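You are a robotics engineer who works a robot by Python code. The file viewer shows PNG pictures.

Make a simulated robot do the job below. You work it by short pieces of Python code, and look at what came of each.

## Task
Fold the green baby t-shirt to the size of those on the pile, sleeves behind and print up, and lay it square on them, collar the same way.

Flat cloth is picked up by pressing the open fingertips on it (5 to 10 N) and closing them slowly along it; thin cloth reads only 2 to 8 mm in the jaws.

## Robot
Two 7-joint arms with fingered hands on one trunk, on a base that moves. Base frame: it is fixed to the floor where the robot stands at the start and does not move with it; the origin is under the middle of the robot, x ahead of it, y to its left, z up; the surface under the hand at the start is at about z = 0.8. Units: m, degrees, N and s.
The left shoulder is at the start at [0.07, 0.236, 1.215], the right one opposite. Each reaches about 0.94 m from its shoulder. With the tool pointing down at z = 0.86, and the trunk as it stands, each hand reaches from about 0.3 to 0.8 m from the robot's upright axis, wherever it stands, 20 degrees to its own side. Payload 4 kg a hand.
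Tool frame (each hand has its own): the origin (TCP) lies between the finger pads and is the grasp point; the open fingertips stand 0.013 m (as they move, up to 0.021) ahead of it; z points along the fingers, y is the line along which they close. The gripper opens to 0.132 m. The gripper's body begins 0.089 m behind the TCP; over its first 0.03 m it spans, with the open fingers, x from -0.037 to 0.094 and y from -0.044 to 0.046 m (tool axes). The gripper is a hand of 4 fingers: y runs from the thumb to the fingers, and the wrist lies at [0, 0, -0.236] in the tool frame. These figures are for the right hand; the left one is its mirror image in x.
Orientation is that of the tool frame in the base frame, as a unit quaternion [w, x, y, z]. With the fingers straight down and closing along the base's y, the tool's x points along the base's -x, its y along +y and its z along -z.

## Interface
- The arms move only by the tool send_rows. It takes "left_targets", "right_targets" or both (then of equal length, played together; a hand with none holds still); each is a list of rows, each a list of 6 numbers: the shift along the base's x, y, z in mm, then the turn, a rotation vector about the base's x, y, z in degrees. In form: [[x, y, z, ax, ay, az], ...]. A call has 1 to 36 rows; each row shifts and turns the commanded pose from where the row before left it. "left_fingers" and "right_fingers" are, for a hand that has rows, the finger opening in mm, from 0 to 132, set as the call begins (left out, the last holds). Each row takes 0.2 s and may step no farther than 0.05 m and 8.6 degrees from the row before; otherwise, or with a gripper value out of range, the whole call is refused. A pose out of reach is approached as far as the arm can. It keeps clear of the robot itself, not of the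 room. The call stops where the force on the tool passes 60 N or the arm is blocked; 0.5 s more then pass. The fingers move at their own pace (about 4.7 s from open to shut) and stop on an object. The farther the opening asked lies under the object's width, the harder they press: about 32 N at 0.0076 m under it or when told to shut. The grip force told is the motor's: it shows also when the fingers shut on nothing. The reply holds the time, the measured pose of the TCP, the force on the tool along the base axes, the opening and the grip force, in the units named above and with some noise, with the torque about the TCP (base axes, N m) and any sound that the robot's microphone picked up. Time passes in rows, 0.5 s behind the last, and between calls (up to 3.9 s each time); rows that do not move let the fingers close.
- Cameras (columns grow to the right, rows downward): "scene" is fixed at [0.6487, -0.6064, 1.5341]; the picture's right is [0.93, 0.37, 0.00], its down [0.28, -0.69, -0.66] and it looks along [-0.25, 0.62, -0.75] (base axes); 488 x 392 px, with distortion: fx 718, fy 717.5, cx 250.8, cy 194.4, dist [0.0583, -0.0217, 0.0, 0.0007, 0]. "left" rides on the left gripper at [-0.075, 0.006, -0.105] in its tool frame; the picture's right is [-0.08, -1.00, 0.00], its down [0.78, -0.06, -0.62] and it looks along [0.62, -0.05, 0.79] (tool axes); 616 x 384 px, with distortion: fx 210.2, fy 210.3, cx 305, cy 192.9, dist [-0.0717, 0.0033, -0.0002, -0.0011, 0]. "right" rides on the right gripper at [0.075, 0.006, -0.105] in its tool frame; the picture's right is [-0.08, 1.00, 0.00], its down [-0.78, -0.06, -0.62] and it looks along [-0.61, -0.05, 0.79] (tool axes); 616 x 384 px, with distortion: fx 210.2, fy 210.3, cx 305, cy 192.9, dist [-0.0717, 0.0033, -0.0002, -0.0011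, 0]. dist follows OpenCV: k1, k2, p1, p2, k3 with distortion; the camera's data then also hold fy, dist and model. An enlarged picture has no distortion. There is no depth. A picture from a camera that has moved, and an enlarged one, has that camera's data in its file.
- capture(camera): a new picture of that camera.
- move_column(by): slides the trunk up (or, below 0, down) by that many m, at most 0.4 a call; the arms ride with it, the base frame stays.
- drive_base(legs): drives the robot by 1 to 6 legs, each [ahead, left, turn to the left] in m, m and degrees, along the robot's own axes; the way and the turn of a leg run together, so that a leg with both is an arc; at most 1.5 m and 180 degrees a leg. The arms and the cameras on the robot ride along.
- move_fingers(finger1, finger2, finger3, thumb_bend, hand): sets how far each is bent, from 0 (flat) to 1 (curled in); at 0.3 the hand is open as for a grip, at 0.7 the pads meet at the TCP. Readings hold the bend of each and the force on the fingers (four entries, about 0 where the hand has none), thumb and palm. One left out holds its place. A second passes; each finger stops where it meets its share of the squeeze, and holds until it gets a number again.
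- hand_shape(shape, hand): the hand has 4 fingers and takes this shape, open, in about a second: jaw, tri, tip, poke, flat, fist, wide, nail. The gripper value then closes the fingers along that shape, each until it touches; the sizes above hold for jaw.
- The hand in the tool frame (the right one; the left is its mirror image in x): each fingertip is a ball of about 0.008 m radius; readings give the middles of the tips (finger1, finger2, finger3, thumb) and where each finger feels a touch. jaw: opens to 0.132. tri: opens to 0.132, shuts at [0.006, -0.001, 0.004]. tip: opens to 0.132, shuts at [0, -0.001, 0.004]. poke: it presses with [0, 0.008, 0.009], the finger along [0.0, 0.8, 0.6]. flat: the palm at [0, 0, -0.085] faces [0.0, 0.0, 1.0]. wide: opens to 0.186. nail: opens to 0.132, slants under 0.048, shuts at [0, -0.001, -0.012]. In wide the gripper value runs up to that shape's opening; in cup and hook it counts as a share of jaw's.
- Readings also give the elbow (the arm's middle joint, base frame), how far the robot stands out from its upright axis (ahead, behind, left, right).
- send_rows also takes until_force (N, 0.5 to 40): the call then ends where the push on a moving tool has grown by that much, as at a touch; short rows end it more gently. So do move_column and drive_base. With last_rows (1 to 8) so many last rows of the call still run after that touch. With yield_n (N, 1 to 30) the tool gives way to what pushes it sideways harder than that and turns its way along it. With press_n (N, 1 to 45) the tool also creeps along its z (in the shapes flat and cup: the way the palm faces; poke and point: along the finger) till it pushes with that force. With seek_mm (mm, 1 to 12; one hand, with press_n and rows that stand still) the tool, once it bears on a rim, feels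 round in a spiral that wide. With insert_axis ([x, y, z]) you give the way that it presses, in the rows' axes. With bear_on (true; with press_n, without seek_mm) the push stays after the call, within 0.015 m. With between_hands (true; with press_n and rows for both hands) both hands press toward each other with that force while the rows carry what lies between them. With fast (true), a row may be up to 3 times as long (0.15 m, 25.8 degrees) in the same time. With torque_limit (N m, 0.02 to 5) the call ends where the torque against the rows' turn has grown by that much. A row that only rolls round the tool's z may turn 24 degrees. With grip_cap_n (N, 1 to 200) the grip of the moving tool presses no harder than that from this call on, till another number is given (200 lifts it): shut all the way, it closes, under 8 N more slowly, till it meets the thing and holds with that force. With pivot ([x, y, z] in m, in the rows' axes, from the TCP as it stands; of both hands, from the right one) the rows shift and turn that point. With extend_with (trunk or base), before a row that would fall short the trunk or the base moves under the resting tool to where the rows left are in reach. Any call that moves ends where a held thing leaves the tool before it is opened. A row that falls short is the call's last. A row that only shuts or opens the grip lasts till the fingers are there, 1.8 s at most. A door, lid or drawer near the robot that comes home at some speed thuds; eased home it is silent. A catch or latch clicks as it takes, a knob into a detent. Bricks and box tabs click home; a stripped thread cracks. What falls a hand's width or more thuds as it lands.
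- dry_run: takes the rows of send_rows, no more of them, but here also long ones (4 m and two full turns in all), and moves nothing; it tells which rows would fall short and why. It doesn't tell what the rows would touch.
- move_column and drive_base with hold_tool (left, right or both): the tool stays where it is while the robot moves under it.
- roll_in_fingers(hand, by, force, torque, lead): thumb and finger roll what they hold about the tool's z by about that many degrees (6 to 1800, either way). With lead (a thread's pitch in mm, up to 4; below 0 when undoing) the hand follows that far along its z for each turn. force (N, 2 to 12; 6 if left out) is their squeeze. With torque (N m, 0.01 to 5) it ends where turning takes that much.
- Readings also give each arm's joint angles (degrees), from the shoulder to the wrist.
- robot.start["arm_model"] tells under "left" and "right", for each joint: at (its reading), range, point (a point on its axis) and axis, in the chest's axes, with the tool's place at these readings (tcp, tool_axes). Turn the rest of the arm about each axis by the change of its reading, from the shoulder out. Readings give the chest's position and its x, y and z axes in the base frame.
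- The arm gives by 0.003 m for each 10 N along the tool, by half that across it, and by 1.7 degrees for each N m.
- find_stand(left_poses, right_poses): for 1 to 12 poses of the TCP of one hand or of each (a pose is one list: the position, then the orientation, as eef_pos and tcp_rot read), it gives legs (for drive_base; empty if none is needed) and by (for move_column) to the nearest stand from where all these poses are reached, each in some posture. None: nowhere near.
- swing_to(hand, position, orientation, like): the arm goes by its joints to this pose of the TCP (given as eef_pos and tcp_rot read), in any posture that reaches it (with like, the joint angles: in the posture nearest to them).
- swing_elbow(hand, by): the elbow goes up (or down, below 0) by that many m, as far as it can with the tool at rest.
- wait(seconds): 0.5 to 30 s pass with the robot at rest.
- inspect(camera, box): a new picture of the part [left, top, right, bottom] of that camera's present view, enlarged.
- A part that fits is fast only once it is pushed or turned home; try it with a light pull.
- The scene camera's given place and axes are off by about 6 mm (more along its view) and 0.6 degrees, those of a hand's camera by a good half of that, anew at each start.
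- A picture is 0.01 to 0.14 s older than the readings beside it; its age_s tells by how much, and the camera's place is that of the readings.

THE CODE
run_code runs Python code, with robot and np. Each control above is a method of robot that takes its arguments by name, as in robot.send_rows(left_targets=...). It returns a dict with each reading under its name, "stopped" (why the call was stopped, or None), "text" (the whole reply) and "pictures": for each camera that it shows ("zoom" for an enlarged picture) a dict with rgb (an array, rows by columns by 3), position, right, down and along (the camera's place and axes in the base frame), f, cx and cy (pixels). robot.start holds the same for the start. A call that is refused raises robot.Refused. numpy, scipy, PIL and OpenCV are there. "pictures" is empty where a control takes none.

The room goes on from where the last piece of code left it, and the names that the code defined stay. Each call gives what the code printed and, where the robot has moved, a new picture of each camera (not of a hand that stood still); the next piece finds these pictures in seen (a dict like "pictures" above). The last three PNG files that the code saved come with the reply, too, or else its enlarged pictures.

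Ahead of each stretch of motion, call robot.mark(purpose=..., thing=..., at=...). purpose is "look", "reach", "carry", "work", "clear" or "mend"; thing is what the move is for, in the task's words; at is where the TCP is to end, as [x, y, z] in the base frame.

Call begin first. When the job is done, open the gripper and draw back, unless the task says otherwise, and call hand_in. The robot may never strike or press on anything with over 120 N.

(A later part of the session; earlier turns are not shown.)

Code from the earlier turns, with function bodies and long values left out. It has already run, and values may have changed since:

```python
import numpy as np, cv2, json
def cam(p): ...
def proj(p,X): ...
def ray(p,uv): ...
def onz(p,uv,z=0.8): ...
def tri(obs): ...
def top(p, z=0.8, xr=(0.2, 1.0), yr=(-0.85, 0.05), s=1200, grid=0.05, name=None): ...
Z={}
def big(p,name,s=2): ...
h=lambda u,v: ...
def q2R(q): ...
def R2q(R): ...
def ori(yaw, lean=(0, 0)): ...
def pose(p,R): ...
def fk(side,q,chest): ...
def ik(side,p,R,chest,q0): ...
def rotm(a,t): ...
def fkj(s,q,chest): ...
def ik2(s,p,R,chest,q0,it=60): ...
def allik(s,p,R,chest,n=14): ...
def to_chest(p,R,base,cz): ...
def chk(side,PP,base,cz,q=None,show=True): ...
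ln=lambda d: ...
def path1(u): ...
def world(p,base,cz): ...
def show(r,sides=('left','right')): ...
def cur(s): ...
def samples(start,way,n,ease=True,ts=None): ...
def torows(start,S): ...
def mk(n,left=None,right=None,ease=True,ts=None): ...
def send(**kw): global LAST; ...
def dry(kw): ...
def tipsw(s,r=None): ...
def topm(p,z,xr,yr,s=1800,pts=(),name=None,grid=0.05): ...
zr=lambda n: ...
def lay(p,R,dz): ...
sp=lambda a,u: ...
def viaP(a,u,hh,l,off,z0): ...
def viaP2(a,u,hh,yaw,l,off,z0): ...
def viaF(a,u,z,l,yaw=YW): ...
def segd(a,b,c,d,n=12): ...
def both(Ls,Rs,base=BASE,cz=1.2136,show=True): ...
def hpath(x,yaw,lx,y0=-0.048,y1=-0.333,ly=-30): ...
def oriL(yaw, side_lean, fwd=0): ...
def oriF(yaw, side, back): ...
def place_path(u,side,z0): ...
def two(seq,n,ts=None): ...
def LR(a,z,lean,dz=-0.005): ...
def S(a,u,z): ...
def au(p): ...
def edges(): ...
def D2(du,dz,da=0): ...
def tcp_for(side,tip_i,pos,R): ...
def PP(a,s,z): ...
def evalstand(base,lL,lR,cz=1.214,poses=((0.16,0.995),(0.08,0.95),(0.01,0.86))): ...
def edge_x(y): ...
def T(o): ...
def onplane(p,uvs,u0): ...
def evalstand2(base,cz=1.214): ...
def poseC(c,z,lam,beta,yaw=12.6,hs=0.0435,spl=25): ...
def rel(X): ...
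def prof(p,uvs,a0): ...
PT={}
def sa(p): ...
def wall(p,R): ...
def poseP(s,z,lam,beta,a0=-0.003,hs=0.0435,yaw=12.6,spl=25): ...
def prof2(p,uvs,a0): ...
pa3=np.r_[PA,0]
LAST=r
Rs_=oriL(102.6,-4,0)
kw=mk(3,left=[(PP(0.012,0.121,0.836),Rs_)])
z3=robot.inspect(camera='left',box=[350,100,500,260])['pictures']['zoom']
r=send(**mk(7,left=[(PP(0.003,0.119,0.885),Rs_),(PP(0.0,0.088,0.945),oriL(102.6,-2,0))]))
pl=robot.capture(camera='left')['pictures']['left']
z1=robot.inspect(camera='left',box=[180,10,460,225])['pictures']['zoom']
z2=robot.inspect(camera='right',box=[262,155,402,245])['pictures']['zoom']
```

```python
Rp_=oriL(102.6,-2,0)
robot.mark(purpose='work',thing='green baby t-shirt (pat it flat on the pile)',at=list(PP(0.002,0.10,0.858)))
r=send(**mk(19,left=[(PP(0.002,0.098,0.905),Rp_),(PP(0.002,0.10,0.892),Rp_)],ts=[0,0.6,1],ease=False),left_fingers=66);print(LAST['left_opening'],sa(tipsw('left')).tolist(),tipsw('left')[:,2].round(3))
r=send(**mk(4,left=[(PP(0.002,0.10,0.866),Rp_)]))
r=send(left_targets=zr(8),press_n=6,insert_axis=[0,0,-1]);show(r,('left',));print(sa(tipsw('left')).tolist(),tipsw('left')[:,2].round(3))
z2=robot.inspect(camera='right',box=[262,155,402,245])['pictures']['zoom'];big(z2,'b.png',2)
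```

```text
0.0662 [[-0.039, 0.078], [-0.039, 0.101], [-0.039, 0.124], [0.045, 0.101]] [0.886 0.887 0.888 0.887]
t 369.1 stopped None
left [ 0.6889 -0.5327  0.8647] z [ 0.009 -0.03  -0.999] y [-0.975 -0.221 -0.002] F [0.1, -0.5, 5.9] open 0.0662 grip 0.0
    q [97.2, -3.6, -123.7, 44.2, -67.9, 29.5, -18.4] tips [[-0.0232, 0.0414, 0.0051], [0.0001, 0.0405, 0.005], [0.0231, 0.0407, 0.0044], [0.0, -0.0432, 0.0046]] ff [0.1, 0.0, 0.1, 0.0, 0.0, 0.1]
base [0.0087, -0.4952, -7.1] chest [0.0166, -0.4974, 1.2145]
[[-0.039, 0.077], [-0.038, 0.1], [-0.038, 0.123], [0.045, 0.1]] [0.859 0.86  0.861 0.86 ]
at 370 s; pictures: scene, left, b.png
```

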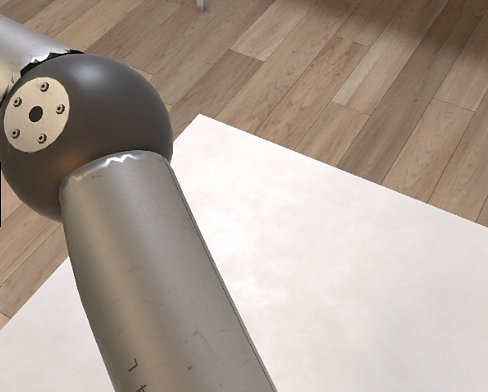

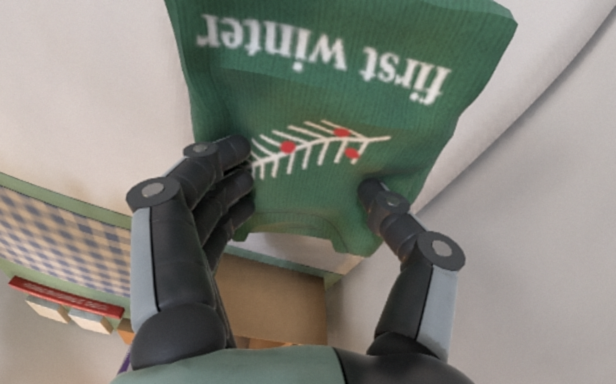

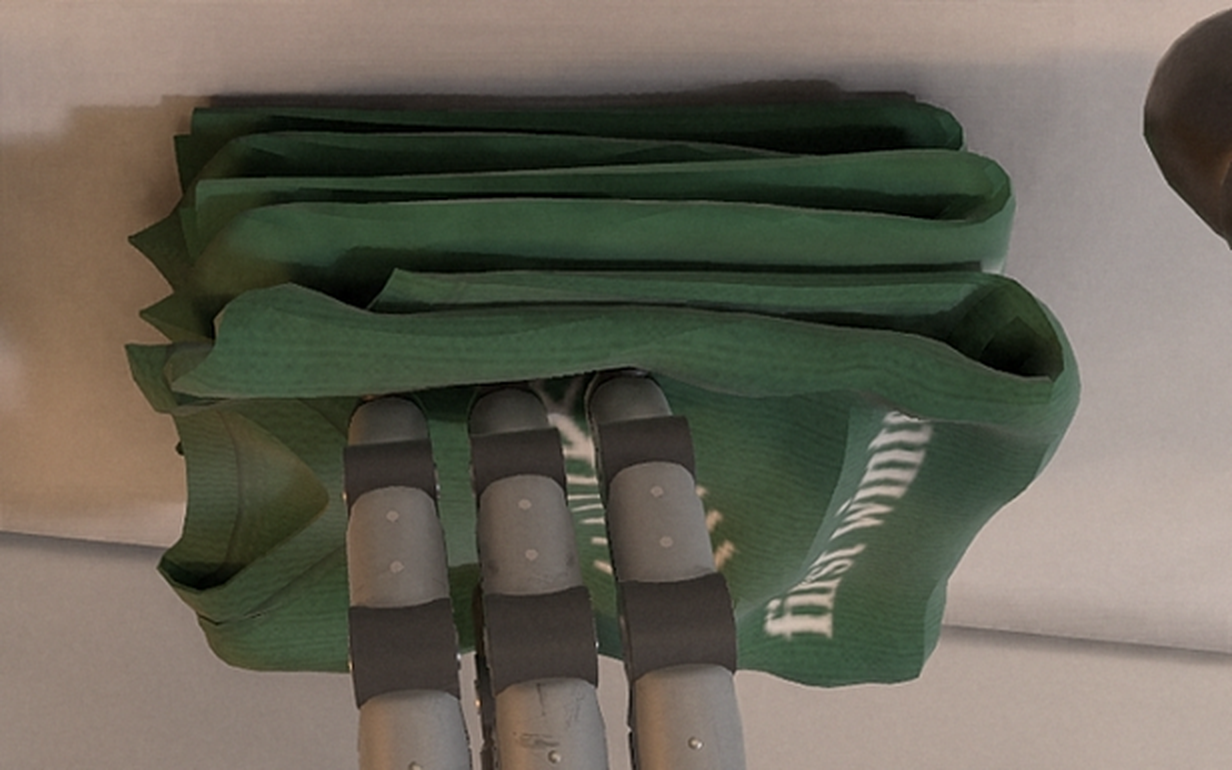

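```python
p,R=cur('left')
Lw=[(p+[0,0,0.04],R),(PP(-0.01,0.02,0.985),oriL(100,0,0)),(np.array([0.60,-0.33,1.02]),oriL(96,0,4))]
kw=mk(15,left=Lw,ts=[0,0.25,0.62,1]);dry(kw)
robot.mark(purpose='clear',thing='green baby t-shirt (folded, on the pile)',at=[0.60,-0.33,1.02])
r=send(**kw,left_fingers=150);show(r)
r=robot.wait(seconds=2);LAST=r
pl=robot.capture(camera='left')['pictures']['left'];big(pl,'l.png',2)
z2=robot.inspect(camera='right',box=[262,155,402,245])['pictures']['zoom'];big(z2,'b.png',2)
```

```text
every row is in reach
left fingertips at the last pose, as now bent (base frame): [[0.556, -0.312, 1.015], [0.559, -0.335, 1.016], [0.561, -0.358, 1.015], [0.642, -0.326, 1.011]]
t 373.8 stopped None
left [ 0.5999 -0.3304  1.0176] z [-0.07  -0.009 -0.997] y [-0.992 -0.104  0.071] F [-0.2, 0.2, 0.8] open 0.15 grip 0.2
    q [124.9, 31.4, -125.5, 90.6, -75.7, 32.5, -23.9] tips [[-0.0232, 0.0833, 0.0006], [0.0, 0.0826, -0.0003], [0.0231, 0.0834, 0.0002], [0.0002, -0.0838, -0.0018]] ff [0.1, 0.0, 0.1, 0.1, 0.0, 0.0]
right [ 0.4601 -0.5994  0.95  ] z [ 0.3    0.072 -0.951] y [-0.211  0.978  0.007] F [-0.2, 0.4, 0.3] open 0.1099 grip 0.0
    q [112.1, 24.5, -106.3, 127.6, -69.9, -6.3, 83.2] tips [[0.0229, 0.1025, -0.012], [0.0002, 0.062, 0.0055], [-0.0228, 0.1019, -0.0119], [0.0001, -0.0647, 0.0038]] ff [0.0, 0.0, 0.1, 0.1, 0.0, 0.0]
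base [0.0087, -0.4952, -7.1] chest [0.0168, -0.4962, 1.214]
at 376 s; pictures: scene, left, l.png, b.png
```

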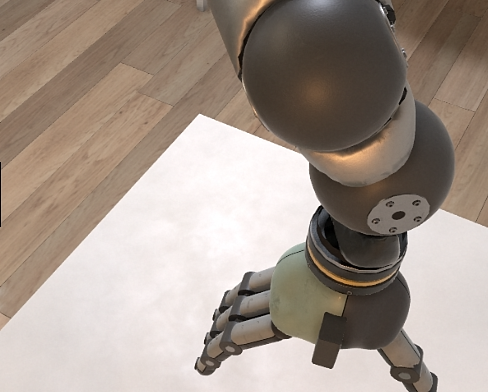

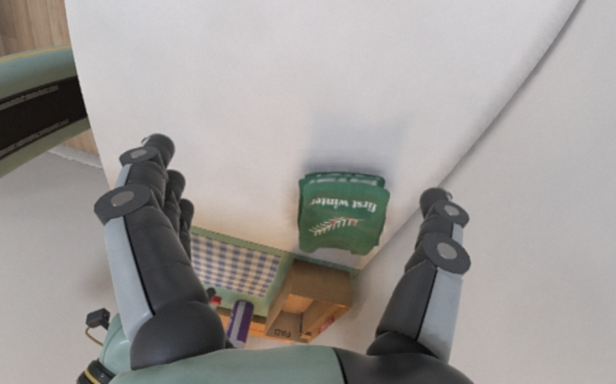

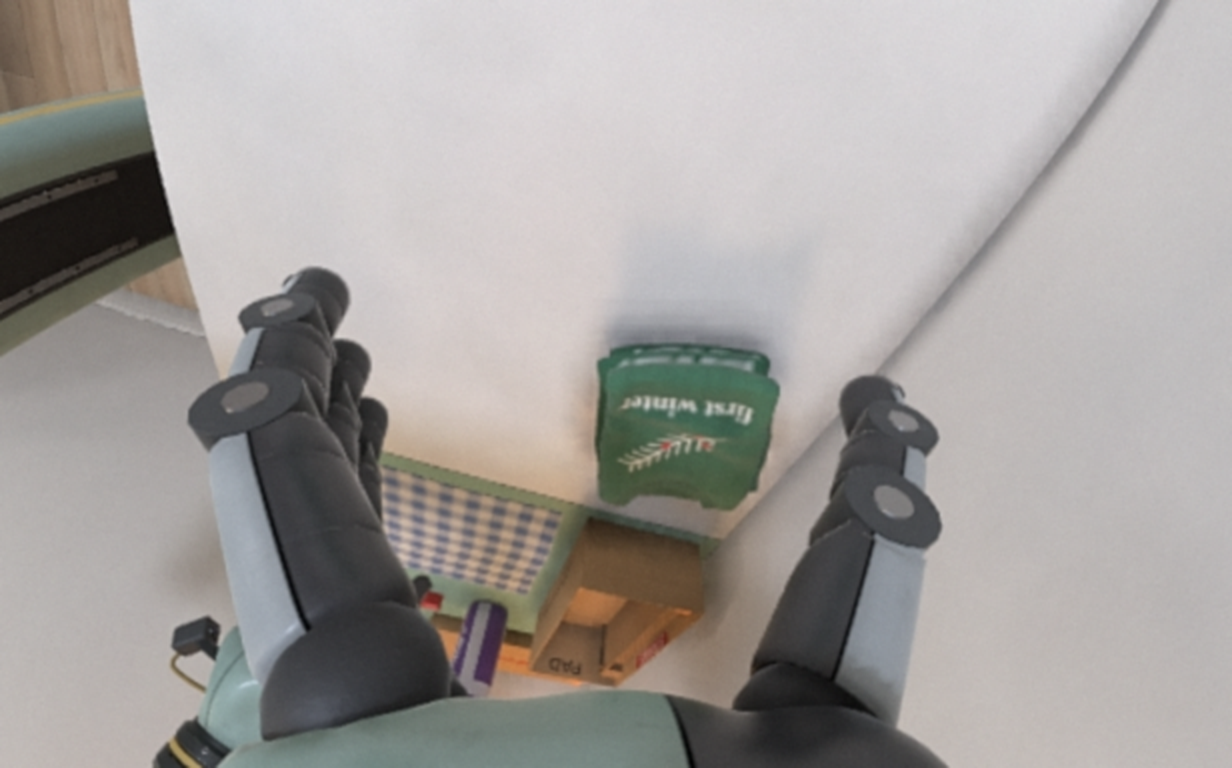

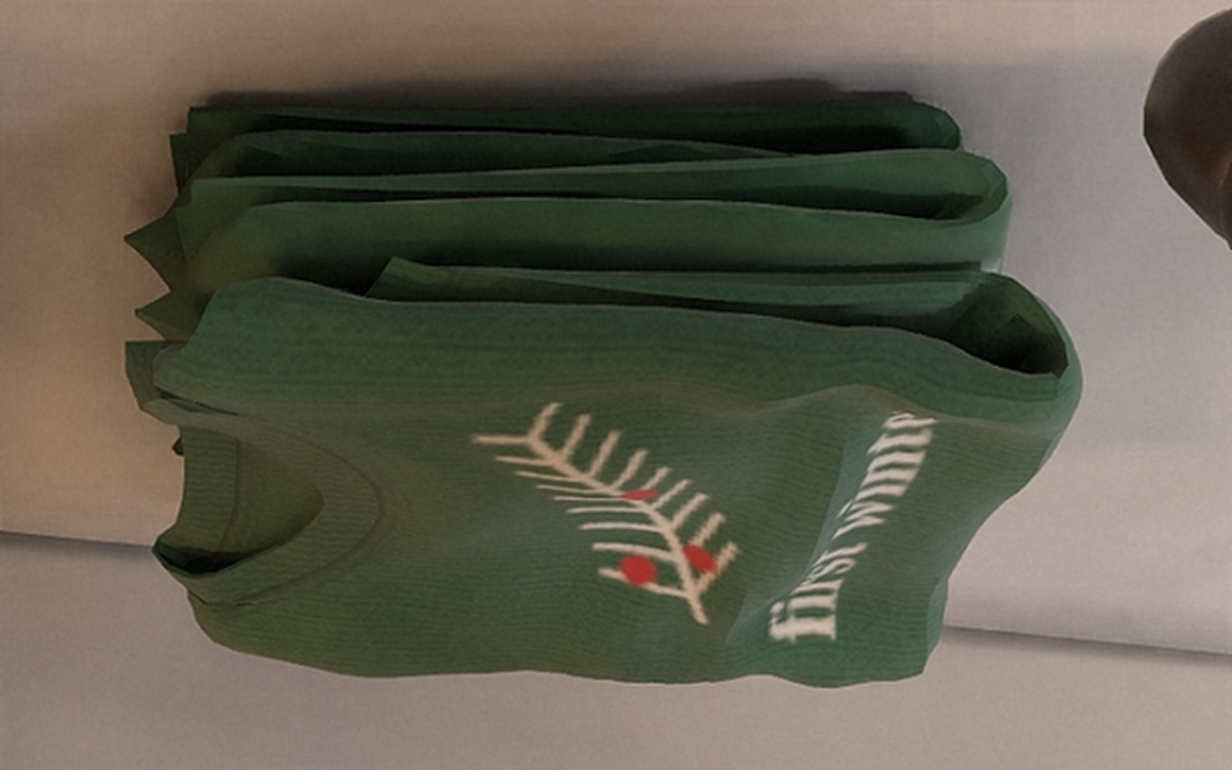

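```python
z1=robot.inspect(camera='left',box=[275,160,415,270])['pictures']['zoom'];big(z1,'a.png',2)
topm(z1,0.858,(0.56,0.84),(-0.68,-0.38),s=2500,name='c.png',pts=[PT[k]+pa3*0.006 for k in('tipN','tipF','shN','shF','foldF','foldN')])
print('pile corners, R cam, now',sa(onz(z2,[h(192,181),h(1005,185),h(136,312)],0.82)).tolist(),'before',sa(onz(Z['f1rz'],[h(194,185),h(1005,185),h(138,318)],0.82)).tolist())
```

```text
pile corners, R cam, now [[-0.086, 0.159], [-0.066, 0.007], [-0.045, 0.178]] before [[-0.084, 0.16], [-0.066, 0.007], [-0.043, 0.179]]
at 376 s; pictures: a.png, c.png
```

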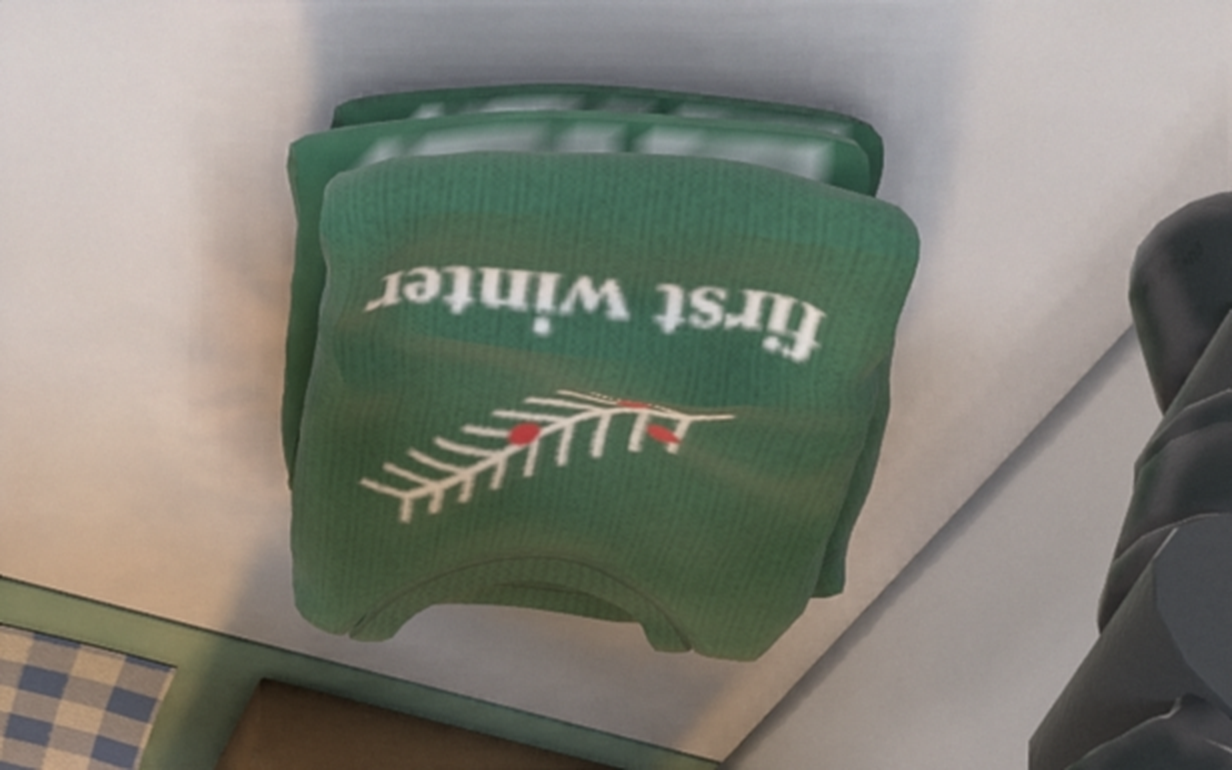

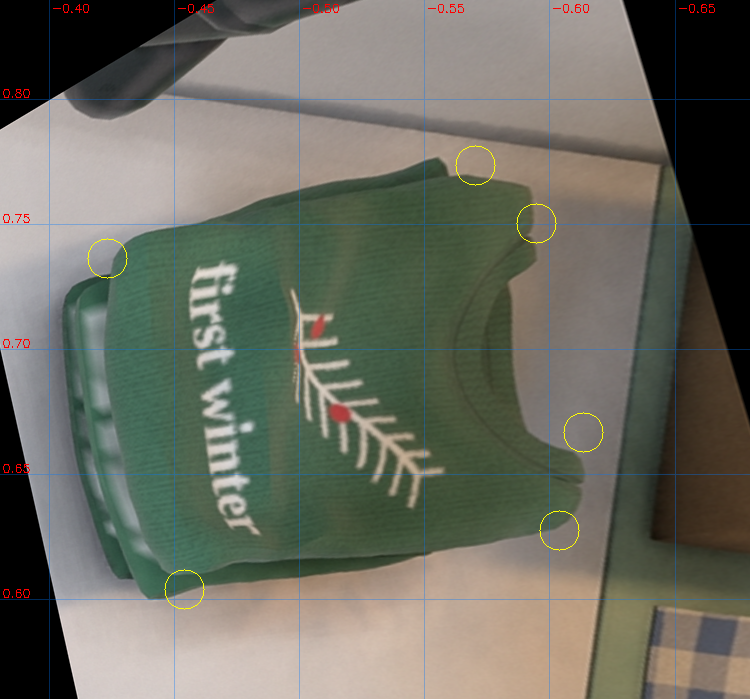

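Request:
hand_in()

```text
Handed in.
```

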